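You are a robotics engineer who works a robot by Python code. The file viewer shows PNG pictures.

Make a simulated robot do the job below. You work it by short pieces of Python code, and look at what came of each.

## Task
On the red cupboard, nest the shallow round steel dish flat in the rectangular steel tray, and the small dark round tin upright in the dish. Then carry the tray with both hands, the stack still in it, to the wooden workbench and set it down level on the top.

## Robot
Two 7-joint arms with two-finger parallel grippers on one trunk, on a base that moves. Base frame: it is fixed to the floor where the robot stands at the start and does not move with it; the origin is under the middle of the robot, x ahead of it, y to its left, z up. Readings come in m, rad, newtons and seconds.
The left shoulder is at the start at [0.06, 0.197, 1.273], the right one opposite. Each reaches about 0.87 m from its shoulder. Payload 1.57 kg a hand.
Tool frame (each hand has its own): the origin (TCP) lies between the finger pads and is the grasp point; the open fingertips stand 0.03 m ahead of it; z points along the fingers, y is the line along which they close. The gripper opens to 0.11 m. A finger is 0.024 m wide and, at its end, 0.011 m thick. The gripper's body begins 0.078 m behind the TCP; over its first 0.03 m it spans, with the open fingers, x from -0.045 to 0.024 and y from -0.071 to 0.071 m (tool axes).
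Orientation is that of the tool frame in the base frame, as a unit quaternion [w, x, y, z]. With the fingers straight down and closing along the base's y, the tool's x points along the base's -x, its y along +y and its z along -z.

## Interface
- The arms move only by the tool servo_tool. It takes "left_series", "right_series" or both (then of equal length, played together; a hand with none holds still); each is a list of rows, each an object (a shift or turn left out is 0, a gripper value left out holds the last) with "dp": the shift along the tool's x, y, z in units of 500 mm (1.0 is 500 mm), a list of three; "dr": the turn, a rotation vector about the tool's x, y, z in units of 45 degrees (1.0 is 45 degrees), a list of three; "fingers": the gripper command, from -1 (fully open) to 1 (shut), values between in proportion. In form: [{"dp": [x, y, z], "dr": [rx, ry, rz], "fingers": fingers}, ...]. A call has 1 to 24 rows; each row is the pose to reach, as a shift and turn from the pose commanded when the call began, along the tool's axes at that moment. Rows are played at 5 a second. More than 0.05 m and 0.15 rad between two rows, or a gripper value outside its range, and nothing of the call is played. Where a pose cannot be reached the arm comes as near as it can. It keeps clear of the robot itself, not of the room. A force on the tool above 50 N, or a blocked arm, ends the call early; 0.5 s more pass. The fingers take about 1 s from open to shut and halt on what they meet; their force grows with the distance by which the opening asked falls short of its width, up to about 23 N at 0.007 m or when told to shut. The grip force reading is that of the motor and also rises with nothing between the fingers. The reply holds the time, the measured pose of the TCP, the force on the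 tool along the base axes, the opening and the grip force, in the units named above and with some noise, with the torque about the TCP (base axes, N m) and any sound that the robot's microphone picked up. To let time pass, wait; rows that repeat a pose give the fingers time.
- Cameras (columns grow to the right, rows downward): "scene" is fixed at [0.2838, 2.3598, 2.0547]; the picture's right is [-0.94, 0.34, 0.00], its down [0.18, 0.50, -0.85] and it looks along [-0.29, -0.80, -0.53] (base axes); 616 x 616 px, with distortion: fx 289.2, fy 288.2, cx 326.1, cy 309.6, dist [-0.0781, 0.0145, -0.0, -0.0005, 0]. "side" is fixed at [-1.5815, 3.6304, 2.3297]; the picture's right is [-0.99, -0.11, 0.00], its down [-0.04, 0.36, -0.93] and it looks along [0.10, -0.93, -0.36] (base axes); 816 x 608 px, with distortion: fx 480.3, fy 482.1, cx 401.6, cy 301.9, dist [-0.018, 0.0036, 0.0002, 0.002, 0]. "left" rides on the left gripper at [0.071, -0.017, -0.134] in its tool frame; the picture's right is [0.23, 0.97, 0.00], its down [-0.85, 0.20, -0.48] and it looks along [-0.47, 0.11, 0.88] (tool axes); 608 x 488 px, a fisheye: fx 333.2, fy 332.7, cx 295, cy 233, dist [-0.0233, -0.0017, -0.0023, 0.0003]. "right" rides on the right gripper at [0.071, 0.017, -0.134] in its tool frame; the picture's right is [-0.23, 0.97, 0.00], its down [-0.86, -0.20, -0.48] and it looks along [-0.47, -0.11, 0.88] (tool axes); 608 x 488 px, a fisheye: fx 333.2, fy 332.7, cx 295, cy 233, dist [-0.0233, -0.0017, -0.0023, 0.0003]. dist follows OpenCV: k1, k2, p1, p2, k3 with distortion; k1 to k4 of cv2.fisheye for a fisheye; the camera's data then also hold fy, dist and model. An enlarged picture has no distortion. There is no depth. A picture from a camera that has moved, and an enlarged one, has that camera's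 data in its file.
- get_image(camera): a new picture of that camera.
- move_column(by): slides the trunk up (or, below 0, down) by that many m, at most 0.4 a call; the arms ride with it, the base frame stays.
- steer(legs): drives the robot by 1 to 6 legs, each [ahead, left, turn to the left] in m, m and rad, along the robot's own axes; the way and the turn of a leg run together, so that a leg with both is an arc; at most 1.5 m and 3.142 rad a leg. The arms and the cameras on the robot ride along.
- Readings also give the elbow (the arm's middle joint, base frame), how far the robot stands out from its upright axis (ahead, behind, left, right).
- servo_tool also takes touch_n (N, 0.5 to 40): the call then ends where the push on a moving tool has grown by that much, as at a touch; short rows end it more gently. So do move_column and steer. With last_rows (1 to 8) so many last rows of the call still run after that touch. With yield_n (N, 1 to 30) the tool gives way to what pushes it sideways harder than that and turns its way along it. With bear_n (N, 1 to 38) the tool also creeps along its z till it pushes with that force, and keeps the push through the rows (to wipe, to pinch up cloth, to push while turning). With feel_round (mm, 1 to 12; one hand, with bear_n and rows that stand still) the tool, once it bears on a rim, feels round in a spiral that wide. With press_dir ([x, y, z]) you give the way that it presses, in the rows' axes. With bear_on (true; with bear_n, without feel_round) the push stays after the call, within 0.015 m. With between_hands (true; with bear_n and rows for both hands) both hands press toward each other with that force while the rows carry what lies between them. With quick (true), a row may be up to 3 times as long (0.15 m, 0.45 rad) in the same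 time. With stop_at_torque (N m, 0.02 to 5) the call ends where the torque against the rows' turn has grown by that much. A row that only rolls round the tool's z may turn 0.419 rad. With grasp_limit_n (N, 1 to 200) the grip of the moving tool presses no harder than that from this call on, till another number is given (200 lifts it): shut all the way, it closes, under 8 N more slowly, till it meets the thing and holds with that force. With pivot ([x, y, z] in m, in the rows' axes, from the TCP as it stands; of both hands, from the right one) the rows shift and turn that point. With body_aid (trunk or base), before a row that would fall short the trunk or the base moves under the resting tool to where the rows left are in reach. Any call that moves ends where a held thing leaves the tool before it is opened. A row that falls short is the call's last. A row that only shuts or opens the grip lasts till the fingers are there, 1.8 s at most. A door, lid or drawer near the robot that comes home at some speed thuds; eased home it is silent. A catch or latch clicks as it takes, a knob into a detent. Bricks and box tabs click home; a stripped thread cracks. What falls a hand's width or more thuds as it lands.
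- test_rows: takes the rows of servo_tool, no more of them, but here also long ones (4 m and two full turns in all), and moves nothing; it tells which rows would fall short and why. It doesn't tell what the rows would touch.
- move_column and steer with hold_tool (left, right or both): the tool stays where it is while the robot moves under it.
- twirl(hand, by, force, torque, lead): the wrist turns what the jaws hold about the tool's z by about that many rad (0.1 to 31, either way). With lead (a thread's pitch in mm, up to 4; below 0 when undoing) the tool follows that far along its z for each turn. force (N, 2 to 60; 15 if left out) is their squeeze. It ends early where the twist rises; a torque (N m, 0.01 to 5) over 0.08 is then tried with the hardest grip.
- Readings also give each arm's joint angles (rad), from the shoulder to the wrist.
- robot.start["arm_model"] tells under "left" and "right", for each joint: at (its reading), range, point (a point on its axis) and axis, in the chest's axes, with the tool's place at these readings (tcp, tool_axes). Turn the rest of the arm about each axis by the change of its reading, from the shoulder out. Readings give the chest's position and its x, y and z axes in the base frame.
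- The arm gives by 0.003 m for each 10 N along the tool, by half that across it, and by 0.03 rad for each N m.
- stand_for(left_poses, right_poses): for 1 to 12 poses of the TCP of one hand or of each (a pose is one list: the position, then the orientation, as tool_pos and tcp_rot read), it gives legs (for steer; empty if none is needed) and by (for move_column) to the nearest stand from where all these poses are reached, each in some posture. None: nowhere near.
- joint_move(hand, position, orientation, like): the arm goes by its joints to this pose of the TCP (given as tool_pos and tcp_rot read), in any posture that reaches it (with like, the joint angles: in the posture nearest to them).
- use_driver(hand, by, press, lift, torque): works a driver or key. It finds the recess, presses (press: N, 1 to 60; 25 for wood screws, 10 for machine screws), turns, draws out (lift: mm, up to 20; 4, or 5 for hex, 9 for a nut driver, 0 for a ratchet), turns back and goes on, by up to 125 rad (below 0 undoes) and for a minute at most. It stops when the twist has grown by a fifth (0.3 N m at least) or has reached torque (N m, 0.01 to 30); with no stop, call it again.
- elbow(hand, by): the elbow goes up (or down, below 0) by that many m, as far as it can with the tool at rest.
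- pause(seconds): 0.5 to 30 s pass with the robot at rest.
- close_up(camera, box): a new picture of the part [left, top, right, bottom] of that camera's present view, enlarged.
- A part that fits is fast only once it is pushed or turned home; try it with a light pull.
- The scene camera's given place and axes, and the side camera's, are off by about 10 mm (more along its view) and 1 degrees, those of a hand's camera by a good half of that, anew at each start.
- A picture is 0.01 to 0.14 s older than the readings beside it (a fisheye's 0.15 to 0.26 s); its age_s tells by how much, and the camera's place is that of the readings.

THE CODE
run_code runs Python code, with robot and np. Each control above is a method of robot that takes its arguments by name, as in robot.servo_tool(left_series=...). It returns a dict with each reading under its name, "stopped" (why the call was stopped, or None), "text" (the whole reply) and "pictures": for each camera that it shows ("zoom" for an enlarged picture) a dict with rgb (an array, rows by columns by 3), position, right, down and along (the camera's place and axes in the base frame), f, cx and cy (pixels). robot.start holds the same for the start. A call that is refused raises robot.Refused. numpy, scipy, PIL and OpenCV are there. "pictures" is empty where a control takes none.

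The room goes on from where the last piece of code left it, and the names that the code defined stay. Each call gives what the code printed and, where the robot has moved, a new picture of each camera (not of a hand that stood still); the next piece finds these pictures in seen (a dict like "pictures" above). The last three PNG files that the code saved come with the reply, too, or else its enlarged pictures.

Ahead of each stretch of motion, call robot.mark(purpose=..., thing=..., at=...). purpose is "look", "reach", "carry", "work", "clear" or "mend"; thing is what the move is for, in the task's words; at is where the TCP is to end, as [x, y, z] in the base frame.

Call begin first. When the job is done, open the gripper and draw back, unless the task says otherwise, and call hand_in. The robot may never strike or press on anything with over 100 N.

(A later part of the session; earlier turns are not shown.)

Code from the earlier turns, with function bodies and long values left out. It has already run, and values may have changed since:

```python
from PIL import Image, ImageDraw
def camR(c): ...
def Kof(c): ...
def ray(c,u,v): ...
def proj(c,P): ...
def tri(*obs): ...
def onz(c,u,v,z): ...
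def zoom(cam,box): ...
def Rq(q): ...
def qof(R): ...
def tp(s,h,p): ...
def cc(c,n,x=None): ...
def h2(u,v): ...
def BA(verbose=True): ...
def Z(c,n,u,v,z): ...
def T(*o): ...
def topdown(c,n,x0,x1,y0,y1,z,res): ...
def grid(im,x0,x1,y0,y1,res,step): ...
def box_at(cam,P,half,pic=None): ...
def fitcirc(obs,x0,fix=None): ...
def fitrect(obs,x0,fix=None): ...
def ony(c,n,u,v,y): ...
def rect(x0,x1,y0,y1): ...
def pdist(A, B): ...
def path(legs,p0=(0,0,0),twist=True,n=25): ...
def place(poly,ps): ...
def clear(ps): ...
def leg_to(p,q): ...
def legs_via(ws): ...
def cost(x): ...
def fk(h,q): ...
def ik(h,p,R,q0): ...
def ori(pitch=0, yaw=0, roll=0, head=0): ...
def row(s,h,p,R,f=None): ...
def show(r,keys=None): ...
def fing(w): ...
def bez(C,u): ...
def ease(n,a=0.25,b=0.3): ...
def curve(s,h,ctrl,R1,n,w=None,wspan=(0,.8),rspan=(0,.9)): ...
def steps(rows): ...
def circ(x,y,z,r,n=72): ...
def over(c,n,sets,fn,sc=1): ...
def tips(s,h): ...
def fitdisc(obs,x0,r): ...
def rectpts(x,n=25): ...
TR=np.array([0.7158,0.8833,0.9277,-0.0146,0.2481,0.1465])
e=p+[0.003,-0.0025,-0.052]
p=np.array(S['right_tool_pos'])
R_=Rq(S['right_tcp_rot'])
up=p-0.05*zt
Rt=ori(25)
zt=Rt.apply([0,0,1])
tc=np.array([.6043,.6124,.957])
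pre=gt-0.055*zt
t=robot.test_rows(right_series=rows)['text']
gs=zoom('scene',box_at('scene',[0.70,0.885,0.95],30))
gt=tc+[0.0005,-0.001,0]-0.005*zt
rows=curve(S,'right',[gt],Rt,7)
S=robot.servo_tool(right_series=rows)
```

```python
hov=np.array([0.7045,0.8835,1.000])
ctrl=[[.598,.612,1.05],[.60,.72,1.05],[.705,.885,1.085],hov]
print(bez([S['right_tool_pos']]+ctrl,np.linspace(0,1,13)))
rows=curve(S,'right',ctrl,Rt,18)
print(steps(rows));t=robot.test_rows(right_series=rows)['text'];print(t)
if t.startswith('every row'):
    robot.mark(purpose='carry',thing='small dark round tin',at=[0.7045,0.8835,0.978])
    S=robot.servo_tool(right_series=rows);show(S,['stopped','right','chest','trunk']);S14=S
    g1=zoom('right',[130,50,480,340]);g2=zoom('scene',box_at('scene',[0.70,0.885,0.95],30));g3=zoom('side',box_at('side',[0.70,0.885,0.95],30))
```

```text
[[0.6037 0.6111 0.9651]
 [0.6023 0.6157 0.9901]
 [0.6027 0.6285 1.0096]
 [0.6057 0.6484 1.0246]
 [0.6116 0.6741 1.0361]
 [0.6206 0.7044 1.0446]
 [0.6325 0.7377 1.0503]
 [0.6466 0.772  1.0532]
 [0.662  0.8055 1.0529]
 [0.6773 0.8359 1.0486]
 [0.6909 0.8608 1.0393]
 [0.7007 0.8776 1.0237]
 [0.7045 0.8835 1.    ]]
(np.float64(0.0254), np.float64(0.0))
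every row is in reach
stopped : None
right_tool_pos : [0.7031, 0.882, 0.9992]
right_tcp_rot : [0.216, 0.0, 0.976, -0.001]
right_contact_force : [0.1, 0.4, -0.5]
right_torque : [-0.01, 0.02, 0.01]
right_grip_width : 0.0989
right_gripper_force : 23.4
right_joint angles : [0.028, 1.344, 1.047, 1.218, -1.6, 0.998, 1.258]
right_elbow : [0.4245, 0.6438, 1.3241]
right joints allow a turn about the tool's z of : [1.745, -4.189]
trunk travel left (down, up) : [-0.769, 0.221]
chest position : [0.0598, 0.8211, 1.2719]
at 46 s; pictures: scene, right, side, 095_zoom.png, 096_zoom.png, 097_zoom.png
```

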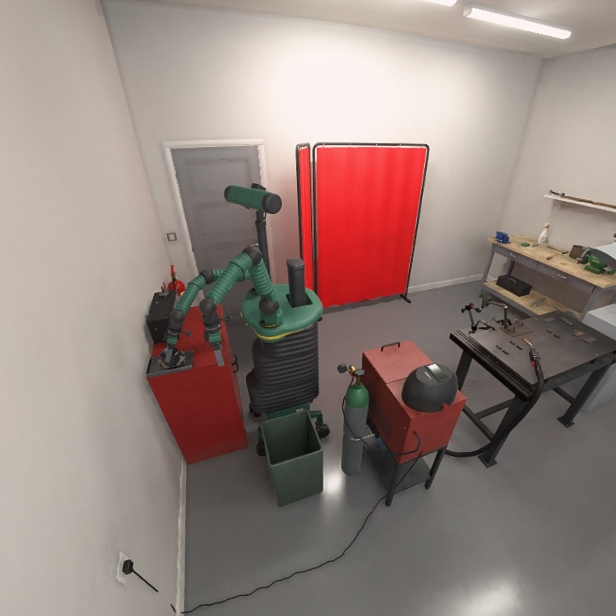

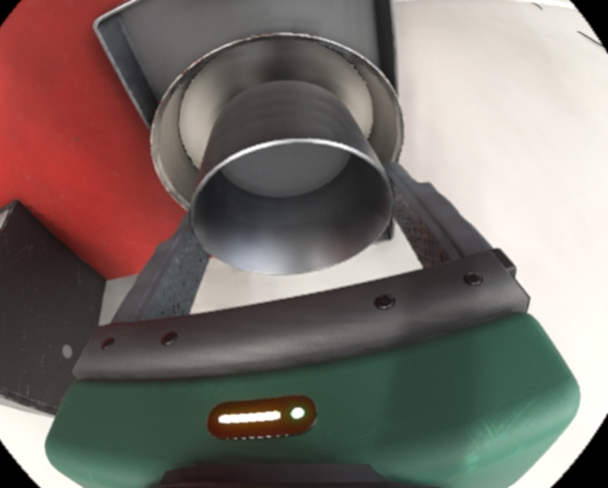

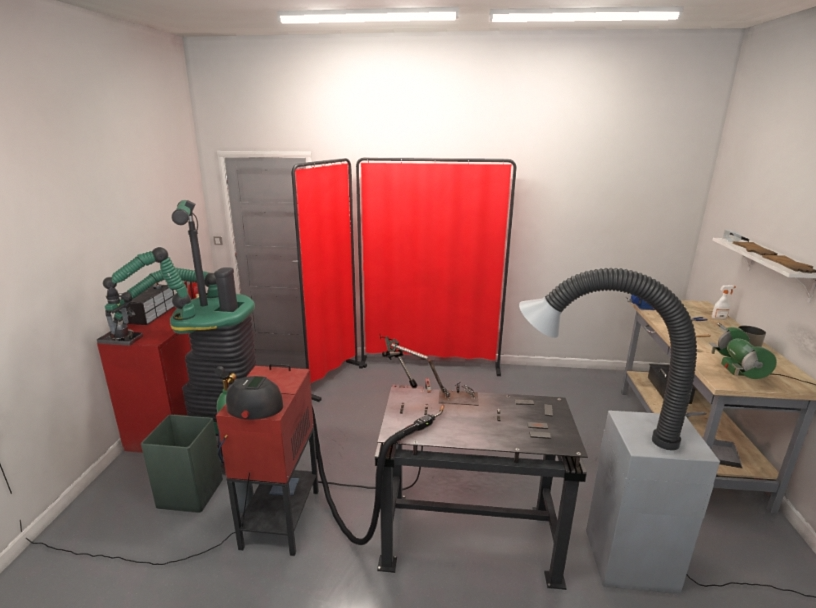

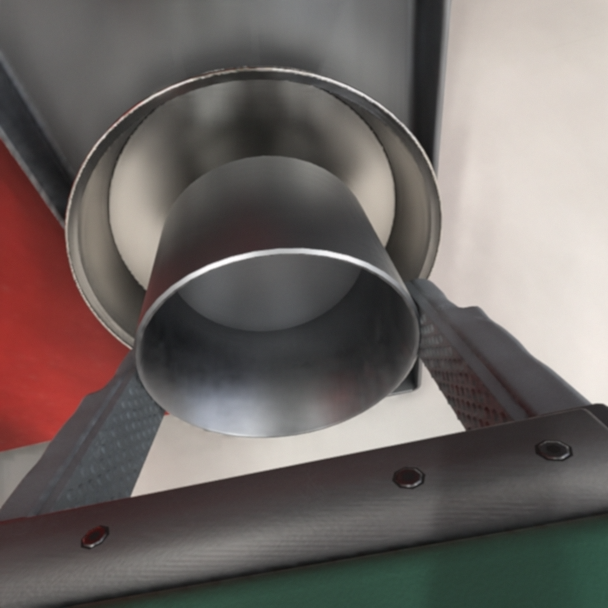

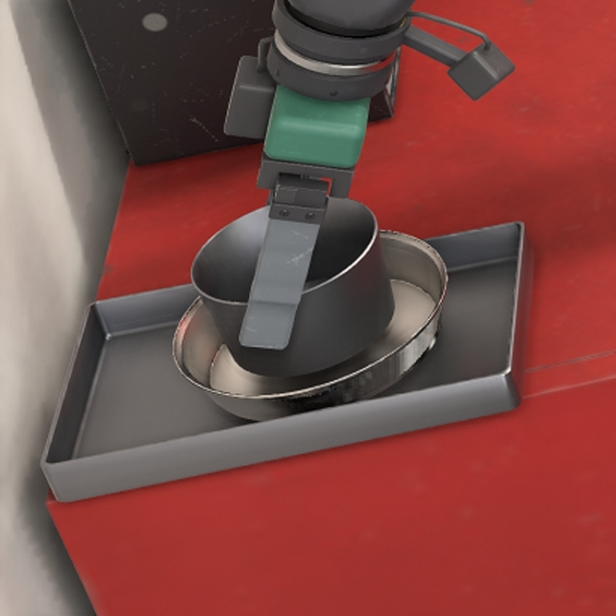

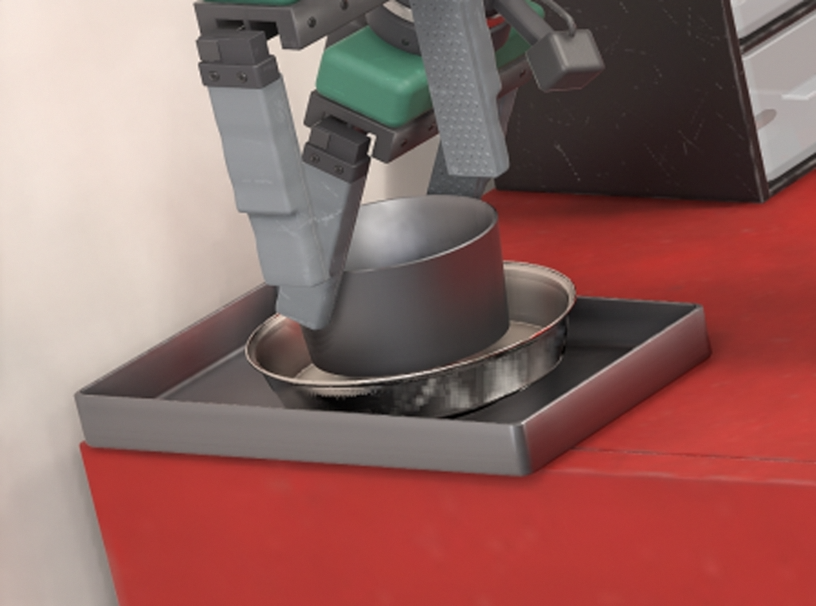

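```python
P14=dict(seen)
dd=fitdisc([(g1,'right',[(66,230),(90,152),(160,91),(260,67),(360,95),(420,150),(441,215),(430,275),(90,305),(130,347)])],[.705,.884,.94],.0749);print('dish',dd)
tt=fitdisc([(g1,'right',[(134,350),(160,297),(220,261),(290,248),(370,265),(420,335),(385,397),(270,437),(180,420)])],[.705,.884,.99],.0497);print('tin',tt)
off=np.clip(dd[0][:2]-tt[0][:2],-.004,.004);print(off)
p=np.array(S['right_tool_pos']);e=p+[off[0],off[1],-0.026]
rows=curve(S,'right',[e+[0,0,.018],e],Rt,8)
S=robot.servo_tool(right_series=rows,touch_n=3);show(S,['stopped','right_t','right_c','right_g']);S15=S
g2=zoom('scene',box_at('scene',[0.70,0.885,0.95],30));g3=zoom('side',box_at('side',[0.70,0.885,0.95],30))
```

```text
dish (array([ 0.7077,  0.8772,  0.9417, -0.021 , -0.0023]), np.float64(0.000258161855596184))
tin (array([ 0.7086,  0.8807,  0.9914, -0.0038,  0.0075]), np.float64(0.0002511841724835706))
[-0.0009 -0.0035]
stopped : stopped in row 7 (right hand): the force on the tool changed by as much as was asked; the commanded pose now lies on the row's line, as far along as the tool got
right_tool_pos : [0.7037, 0.879, 0.9833]
right_tcp_rot : [0.216, 0.0, 0.976, -0.001]
right_contact_force : [-0.3, 0.3, -1.3]
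right_torque : [-0.03, -0.02, -0.04]
right_grip_width : 0.0989
right_gripper_force : 22.8
stopped in row 7 (right hand) : the force on the tool changed by as much as was asked; the commanded pose now lies on the row's line, as far along as the tool got
at 48 s; pictures: scene, right, side, 100_zoom.png, 101_zoom.png
```

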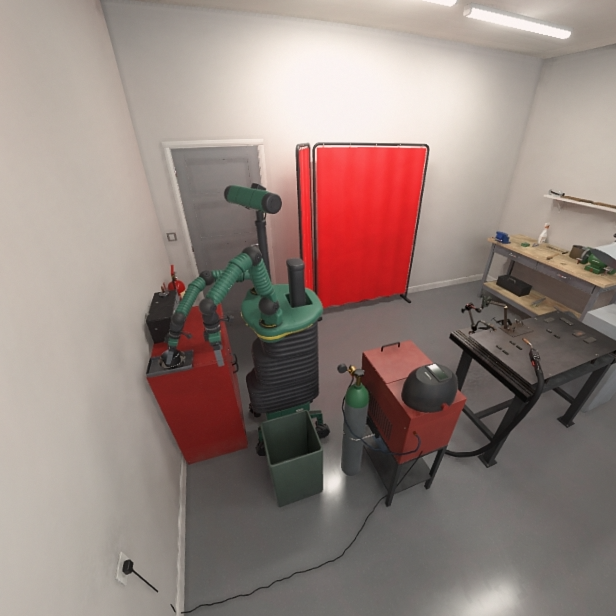

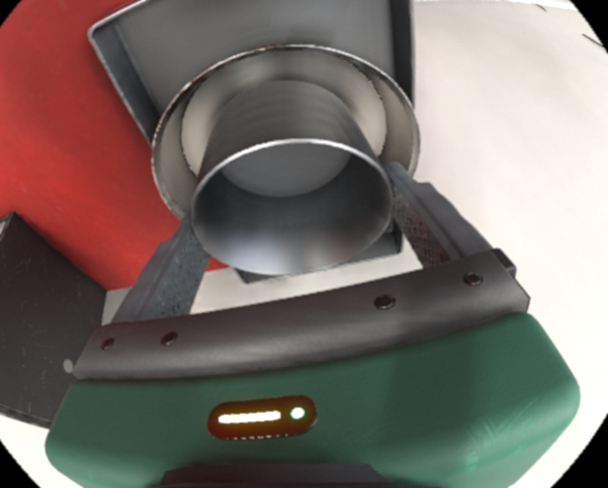

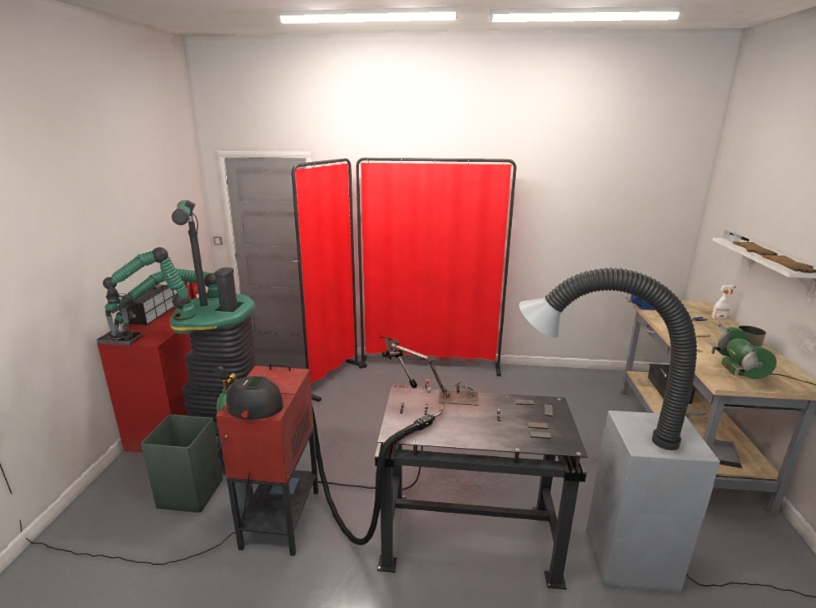

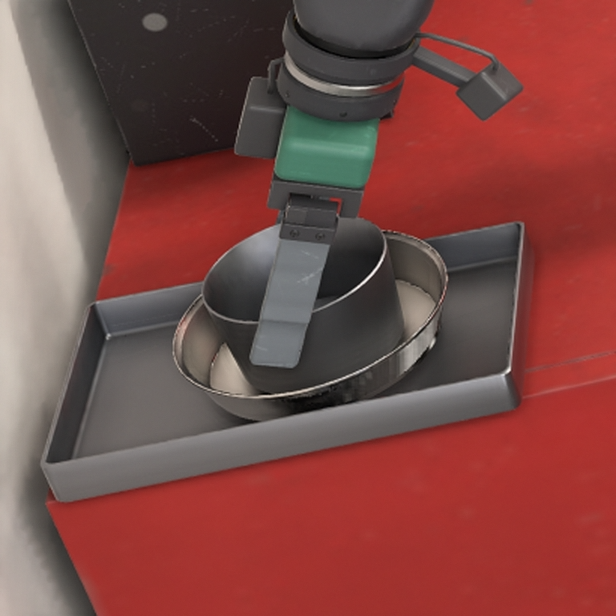

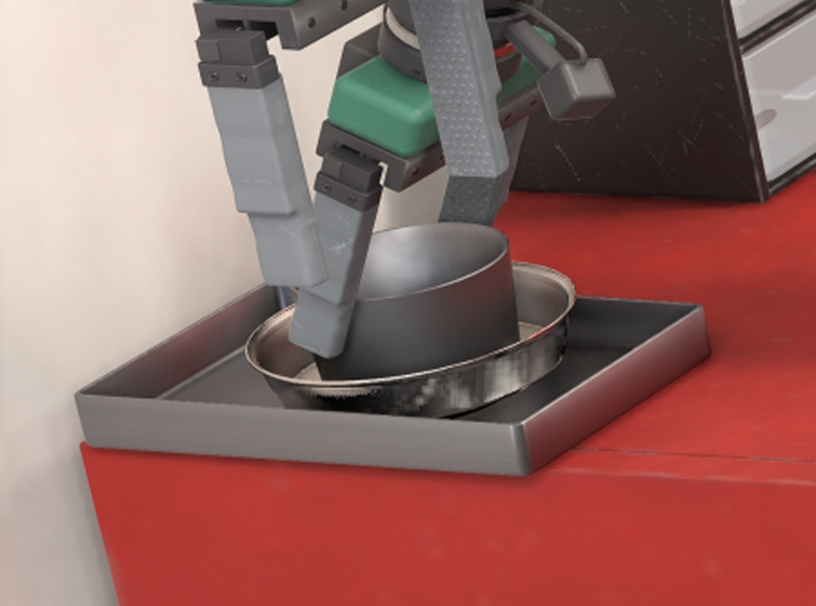

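```python
p=np.array(S['right_tool_pos']);R_=Rq(S['right_tcp_rot']);up=p-0.042*zt
robot.mark(purpose='clear',thing='small dark round tin',at=up.tolist())
rows=[{'fingers':-1.0}]+curve(S,'right',[up],R_,4)
S=robot.servo_tool(right_series=rows);show(S,['stopped','right_t','right_c','right_g']);S16=S;P16=S['pictures']
gR=np.array([0.626,0.810,0.9355]);gL=np.array([0.794,0.955,0.9355])
preR=gR-0.042*zt;preL=gL+[-0.012,0,0.048]
rr=curve(S,'right',[up+[-.03,-.02,.02],preR+[-.01,-.005,.075],preR],Rt,19,w=0.022,wspan=(.1,.7))
rl=curve(S,'left',[[.58,1.12,1.19],preL+[-.035,0.01,.12],preL],Rt,19,w=0.022,wspan=(0,.7),rspan=(0,.7))
print(steps(rr),steps(rl));t=robot.test_rows(right_series=rr,left_series=rl)['text'];print(t)
t2_=robot.test_rows(right_series=rr+[row(S,'right',gR,Rt)],left_series=rl+[row(S,'left',gL,Rt)])['text'];print(t2_)
if t.startswith('every row') and t2_.startswith('every row') and S['stopped'] is None:
    robot.mark(purpose='reach',thing='rectangular steel tray',at=gL.tolist())
    S=robot.servo_tool(right_series=rr,left_series=rl);print(S['text']);S17=S;print(preR,preL)
```

```text
stopped : None
right_tool_pos : [0.6866, 0.8784, 1.0219]
right_tcp_rot : [0.219, 0.001, 0.976, 0.003]
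right_contact_force : [0.9, -0.2, 1.0]
right_torque : [0.01, -0.01, -0.01]
right_grip_width : 0.1098
right_gripper_force : 0.1
(np.float64(0.01), np.float64(0.001)) (np.float64(0.0375), np.float64(0.042))
every row is in reach
every row is in reach
clock: 54.2
left_tool_pos: [0.782, 0.9549, 0.9853]
left_tcp_rot: [0.216, -0.001, 0.976, 0.001]
left_contact_force: [-1.0, 0.4, -0.6]
left_torque: [-0.02, -0.01, 0.01]
left_grip_width: 0.0238
left_gripper_force: 0.0
left_joint angles: [-0.126, 1.138, -0.024, 1.096, -0.068, 0.476, 0.175]
left_elbow: [0.4115, 0.9819, 1.3707]
right_tool_pos: [0.6074, 0.8111, 0.9723]
right_tcp_rot: [0.215, -0.001, 0.977, 0.0]
right_contact_force: [-0.9, 0.0, 0.4]
right_torque: [-0.02, 0.01, -0.01]
right_grip_width: 0.0208
right_gripper_force: 0.1
right_joint angles: [0.267, 1.173, 0.967, 1.829, -1.819, 0.892, 1.679]
right_elbow: [0.4092, 0.5725, 1.3747]
left joints allow a turn about the tool's z of: [3.665, -3.316]
right joints allow a turn about the tool's z of: [1.396, -4.712]
trunk travel left (down, up): [-0.768, 0.222]
robot x, y, heading: [0.0575, 0.8151, 0.003]
stands out: [0.749, 0.317, 0.308, 0.314]
chest position: [0.061, 0.8199, 1.2706]
chest axes: [[1.0, 0.0014, -0.0032], [-0.0014, 1.0, -0.0001], [0.0032, 0.0001, 1.0]]
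[0.6083 0.81   0.9736] [0.782  0.955  0.9835]
at 54 s; pictures: scene, right, left, side
```

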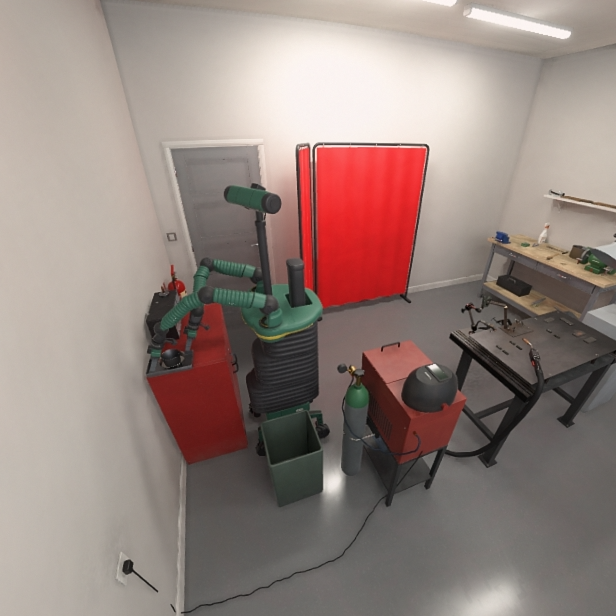

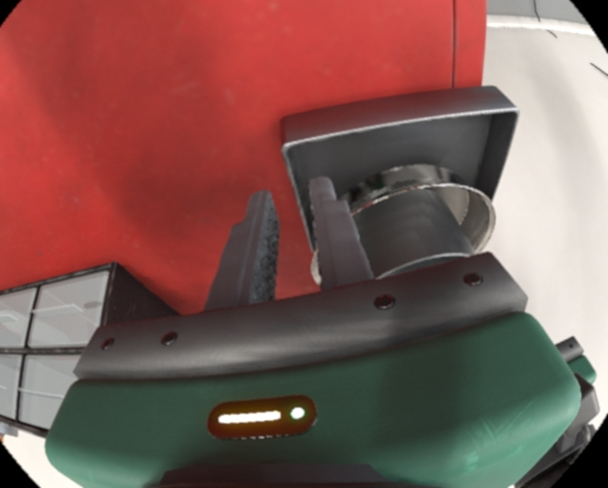

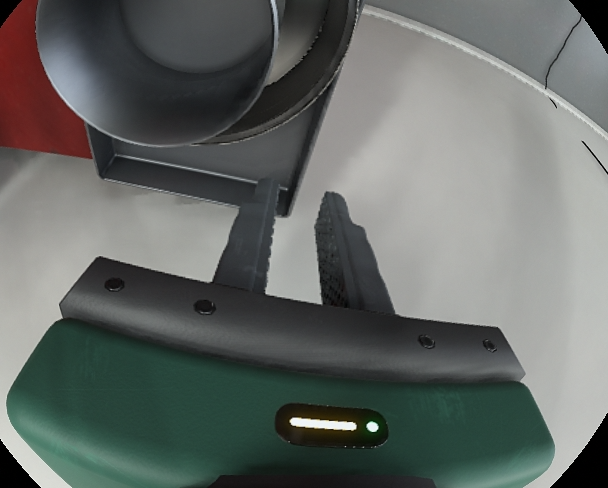

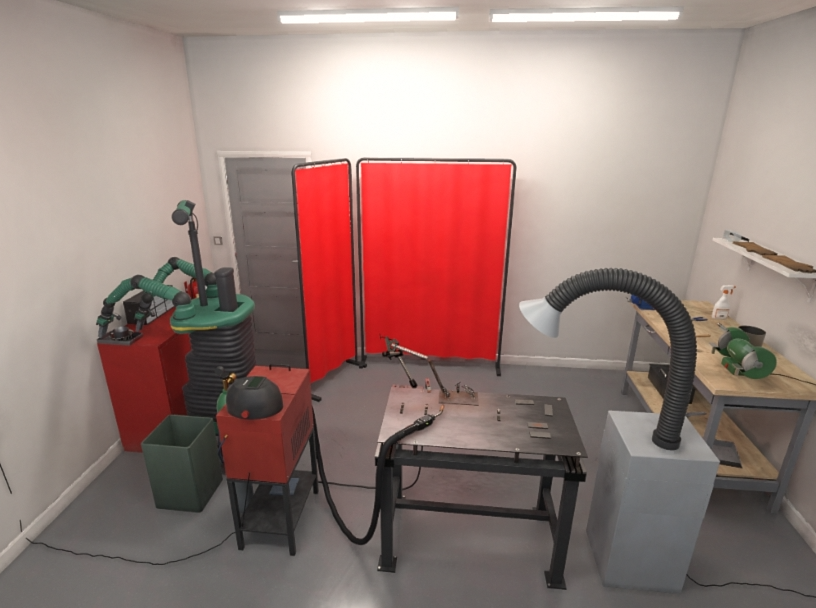

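```python
P17=dict(seen)
ql=zoom('left',[170,40,430,280]);qr=zoom('right',[200,70,460,300]);qs=zoom('scene',box_at('scene',[0.71,0.885,0.97],32))
over(ql,'left',[rectpts(TR),tips(S,'left'),circ(.705,.882,.942,.0749)],'o1.png',2)
over(qr,'right',[rectpts(TR),tips(S,'right'),circ(.705,.882,.942,.0749)],'o2.png',2)
over(qs,'scene',[tips(S,'left'),tips(S,'right')],'o3.png',2)
```

```text
at 54 s; pictures: o1.png, o2.png, o3.png
```

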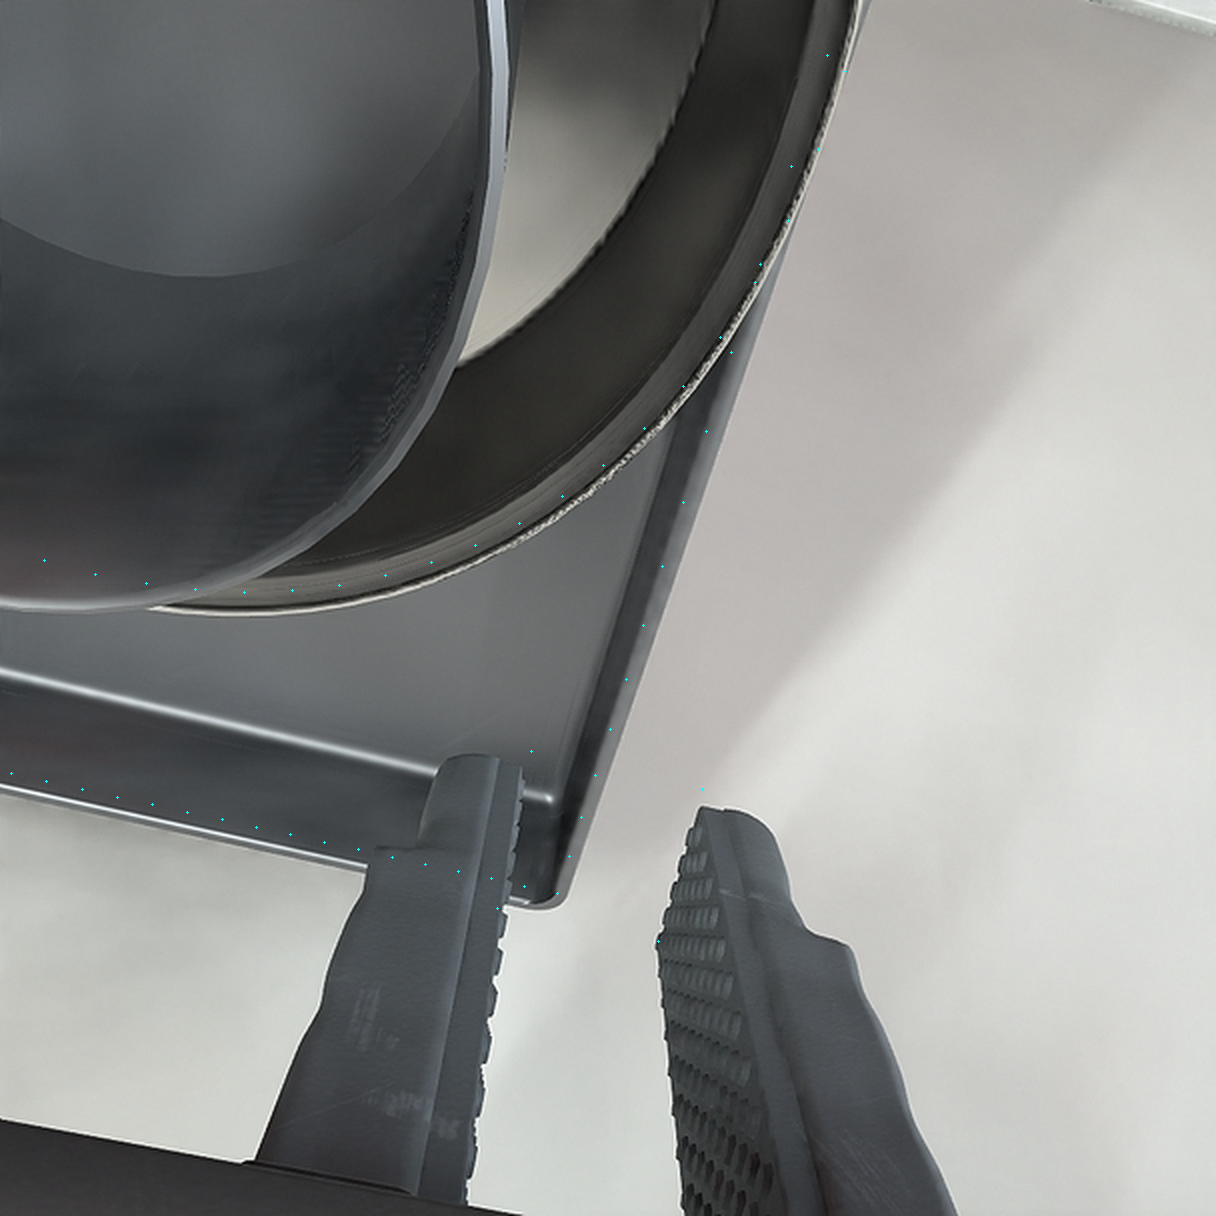

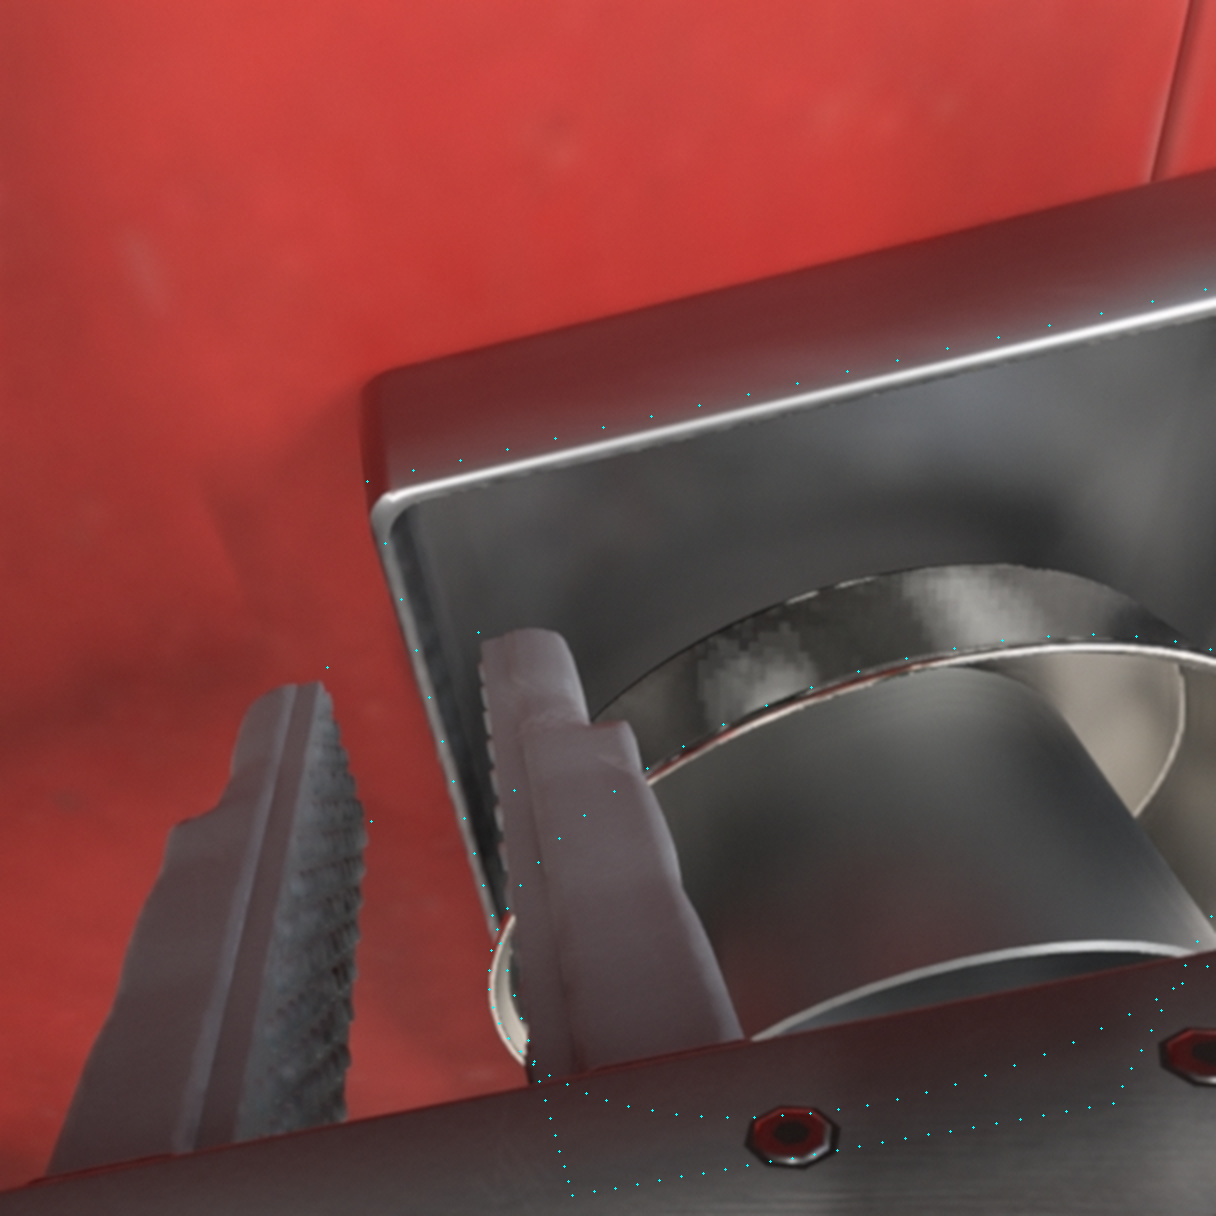

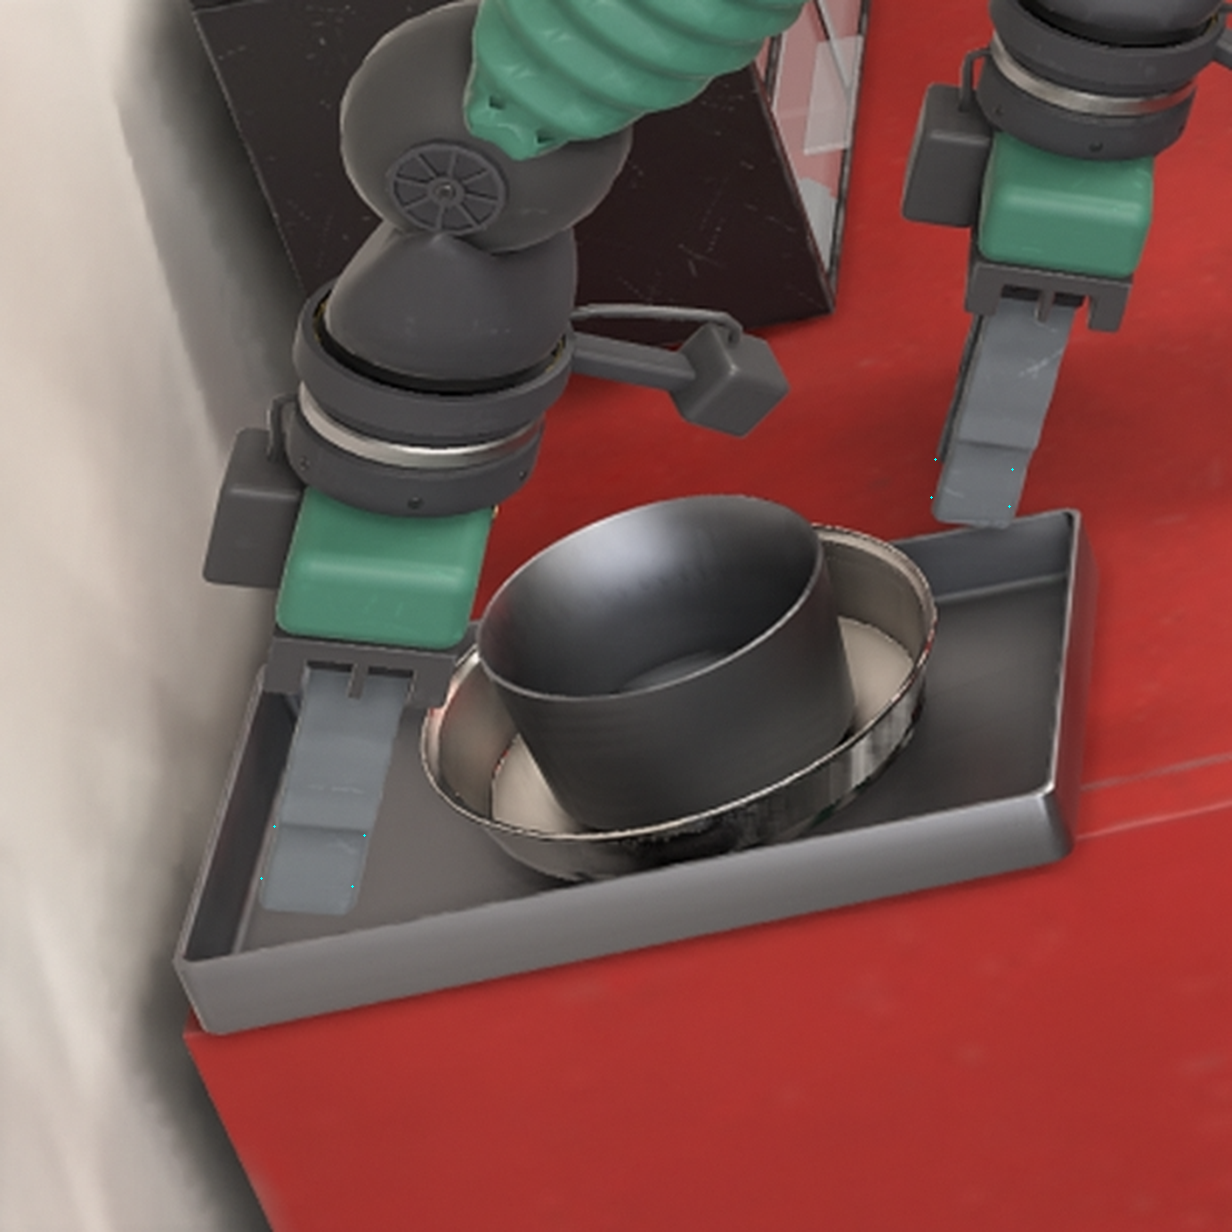

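```python
Rg=ori(25,head=-0.8)
gR=np.array([0.624,0.812,0.9345]);gL=np.array([0.793,0.9557,0.9355])
robot.mark(purpose='reach',thing='rectangular steel tray',at=gL.tolist())
rr=curve(S,'right',[gR],Rg,8);rl=curve(S,'left',[gL],Rg,8)
S=robot.servo_tool(right_series=rr,left_series=rl,touch_n=4);show(S,['stopped','t_tool','t_tcp','t_c','t_g']);S18=S
if S['stopped'] is None:
    S=robot.servo_tool(right_series=[{'fingers':1.0}],left_series=[{'fingers':1.0}]);print(S['text']);S19=S
ql=zoom('left',[170,40,430,280]);qr=zoom('right',[200,70,460,300]);qs=zoom('scene',box_at('scene',[0.71,0.885,0.97],32))
```

```text
stopped : None
left_tool_pos : [0.7932, 0.9553, 0.9366]
left_tcp_rot : [0.218, 0.009, 0.976, -0.002]
left_contact_force : [1.7, 0.9, 2.0]
left_grip_width : 0.0237
left_gripper_force : 0.1
right_tool_pos : [0.622, 0.8101, 0.9373]
right_tcp_rot : [0.214, 0.007, 0.977, -0.002]
right_contact_force : [0.4, -0.5, 2.5]
right_grip_width : 0.0207
right_gripper_force : 0.0
clock: 57.5
left_tool_pos: [0.7932, 0.9554, 0.9367]
left_tcp_rot: [0.217, 0.009, 0.976, -0.002]
left_contact_force: [-1.1, 0.3, 2.0]
left_mean force: [0.03, 0.56, 2.21]
left_torque: [0.0, -0.08, -0.04]
left_grip_width: 0.0028
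left_gripper_force: 23.2
left_joint angles: [-0.11, 1.293, -0.009, 0.949, -0.07, 0.461, 0.147]
left_elbow: [0.4225, 0.9818, 1.3219]
right_tool_pos: [0.6217, 0.8105, 0.9373]
right_tcp_rot: [0.215, 0.008, 0.977, -0.002]
right_contact_force: [-0.9, 0.0, 2.0]
right_mean force: [0.01, 0.01, 1.63]
right_torque: [0.02, 0.08, -0.05]
right_grip_width: 0.0025
right_gripper_force: 23.3
right_joint angles: [0.229, 1.276, 0.922, 1.723, -1.873, 0.878, 1.679]
right_elbow: [0.4213, 0.5801, 1.3442]
left joints allow a turn about the tool's z of: [3.665, -3.316]
right joints allow a turn about the tool's z of: [1.745, -4.712]
trunk travel left (down, up): [-0.768, 0.222]
robot x, y, heading: [0.0574, 0.8151, 0.003]
stands out: [0.759, 0.317, 0.308, 0.308]
chest position: [0.0606, 0.8185, 1.2712]
chest axes: [[1.0, 0.0014, -0.0027], [-0.0014, 1.0, 0.0001], [0.0027, -0.0001, 1.0]]
at 58 s; pictures: scene, right, left, side, 113_zoom.png, 114_zoom.png, 115_zoom.png
```

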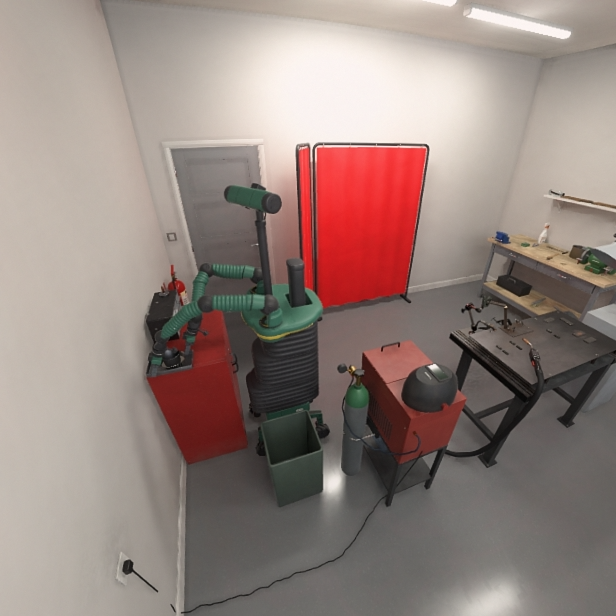

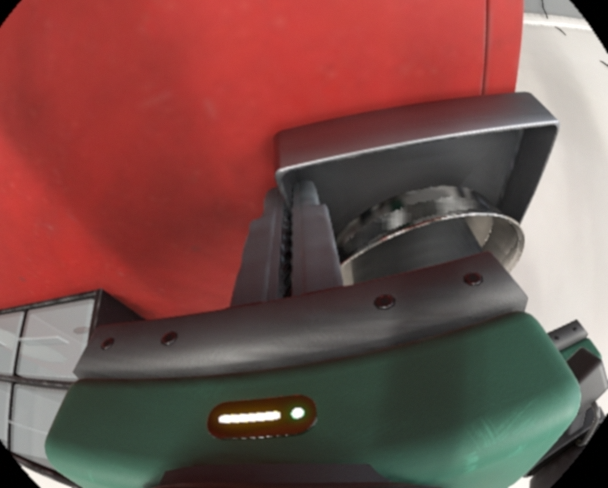

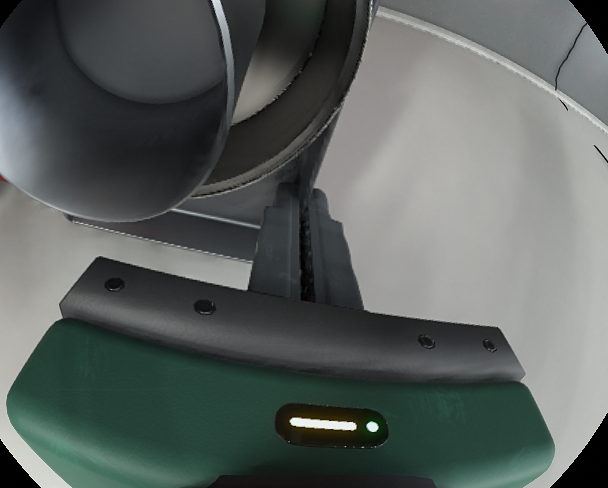

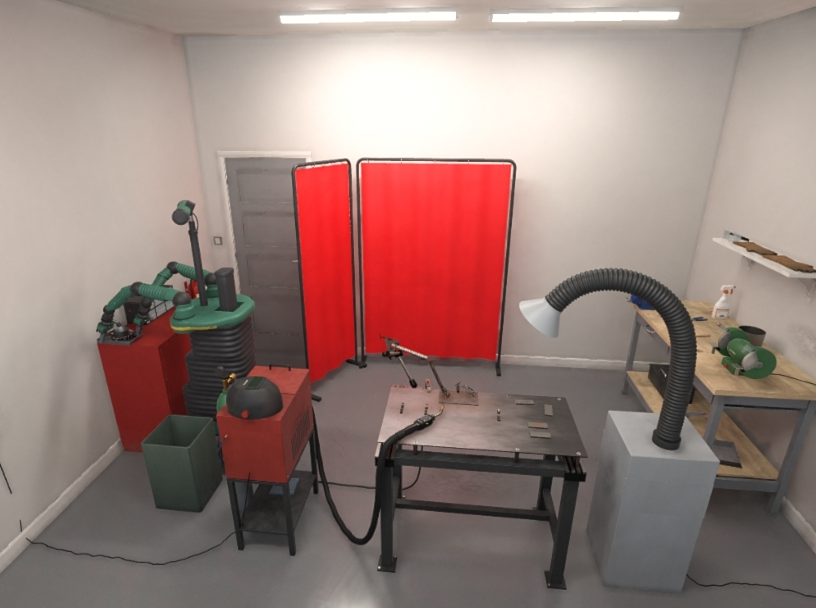

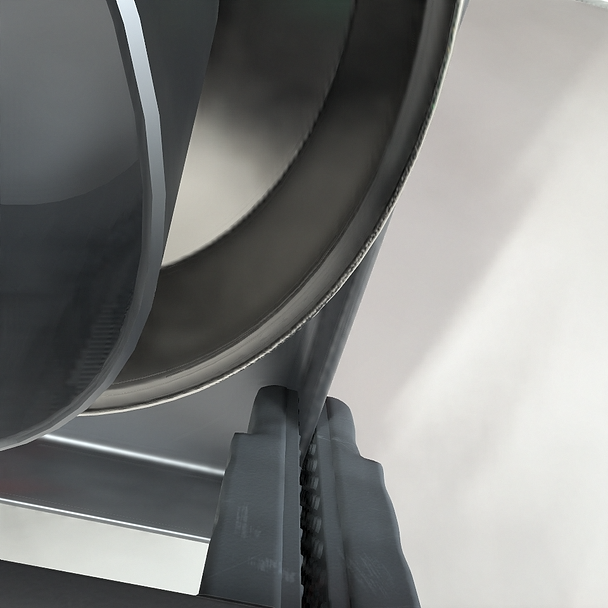

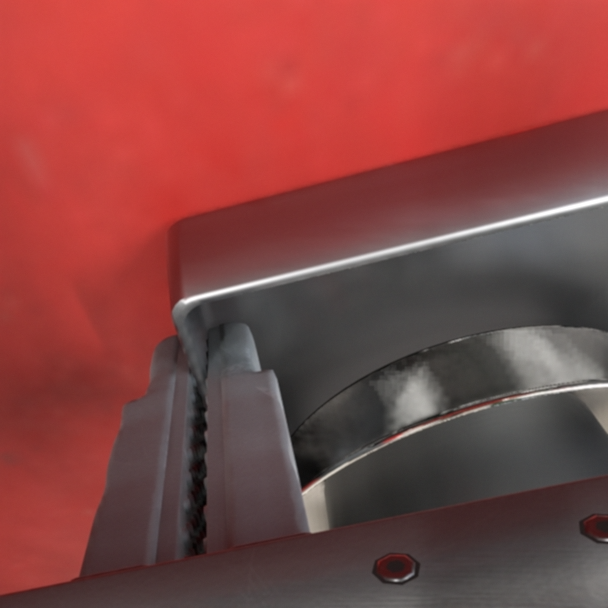

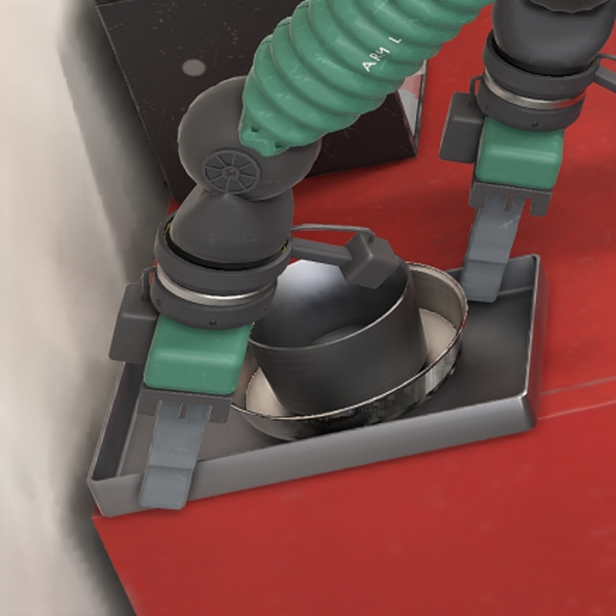

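```python
def both(s,ctrl,n):
    return {h+'_series':curve(s,h,[np.array(s[h+'_tool_pos'])+c for c in np.array(ctrl,float)],Rq(s[h+'_tcp_rot']),n) for h in('left','right')}
robot.mark(purpose='carry',thing='rectangular steel tray',at=[-3.34,0.10,0.937])
S=robot.servo_tool(**both(S,[[0,0,0.022]],5));print(S['text']);S20=S
ql2=zoom('left',[170,40,430,280]);qr2=zoom('right',[200,70,460,300]);qs=zoom('scene',box_at('scene',[0.71,0.885,0.97],32))
```

```text
clock: 58.9
left_tool_pos: [0.7928, 0.9554, 0.9548]
left_tcp_rot: [0.216, 0.005, 0.976, -0.002]
left_contact_force: [1.4, -0.2, -3.4]
left_torque: [-0.06, 0.03, 0.1]
left_grip_width: 0.0028
left_gripper_force: 23.2
left_joint angles: [-0.108, 1.239, -0.007, 0.988, -0.068, 0.476, 0.147]
left_elbow: [0.4193, 0.9856, 1.3405]
right_tool_pos: [0.6245, 0.8096, 0.9568]
right_tcp_rot: [0.211, 0.006, 0.977, -0.003]
right_contact_force: [-1.8, -0.2, -4.2]
right_torque: [-0.03, 0.04, 0.08]
right_grip_width: 0.0026
right_gripper_force: 23.0
right_joint angles: [0.243, 1.227, 0.946, 1.744, -1.817, 0.887, 1.642]
right_elbow: [0.4172, 0.5792, 1.3561]
left joints allow a turn about the tool's z of: [3.665, -3.316]
right joints allow a turn about the tool's z of: [1.745, -4.712]
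trunk travel left (down, up): [-0.768, 0.222]
robot x, y, heading: [0.0575, 0.8151, 0.003]
stands out: [0.76, 0.317, 0.308, 0.31]
chest position: [0.0625, 0.8196, 1.2723]
chest axes: [[1.0, 0.0014, -0.0045], [-0.0014, 1.0, -0.0003], [0.0045, 0.0003, 1.0]]
at 59 s; pictures: scene, right, left, side, 118_zoom.png, 119_zoom.png, 120_zoom.png
```

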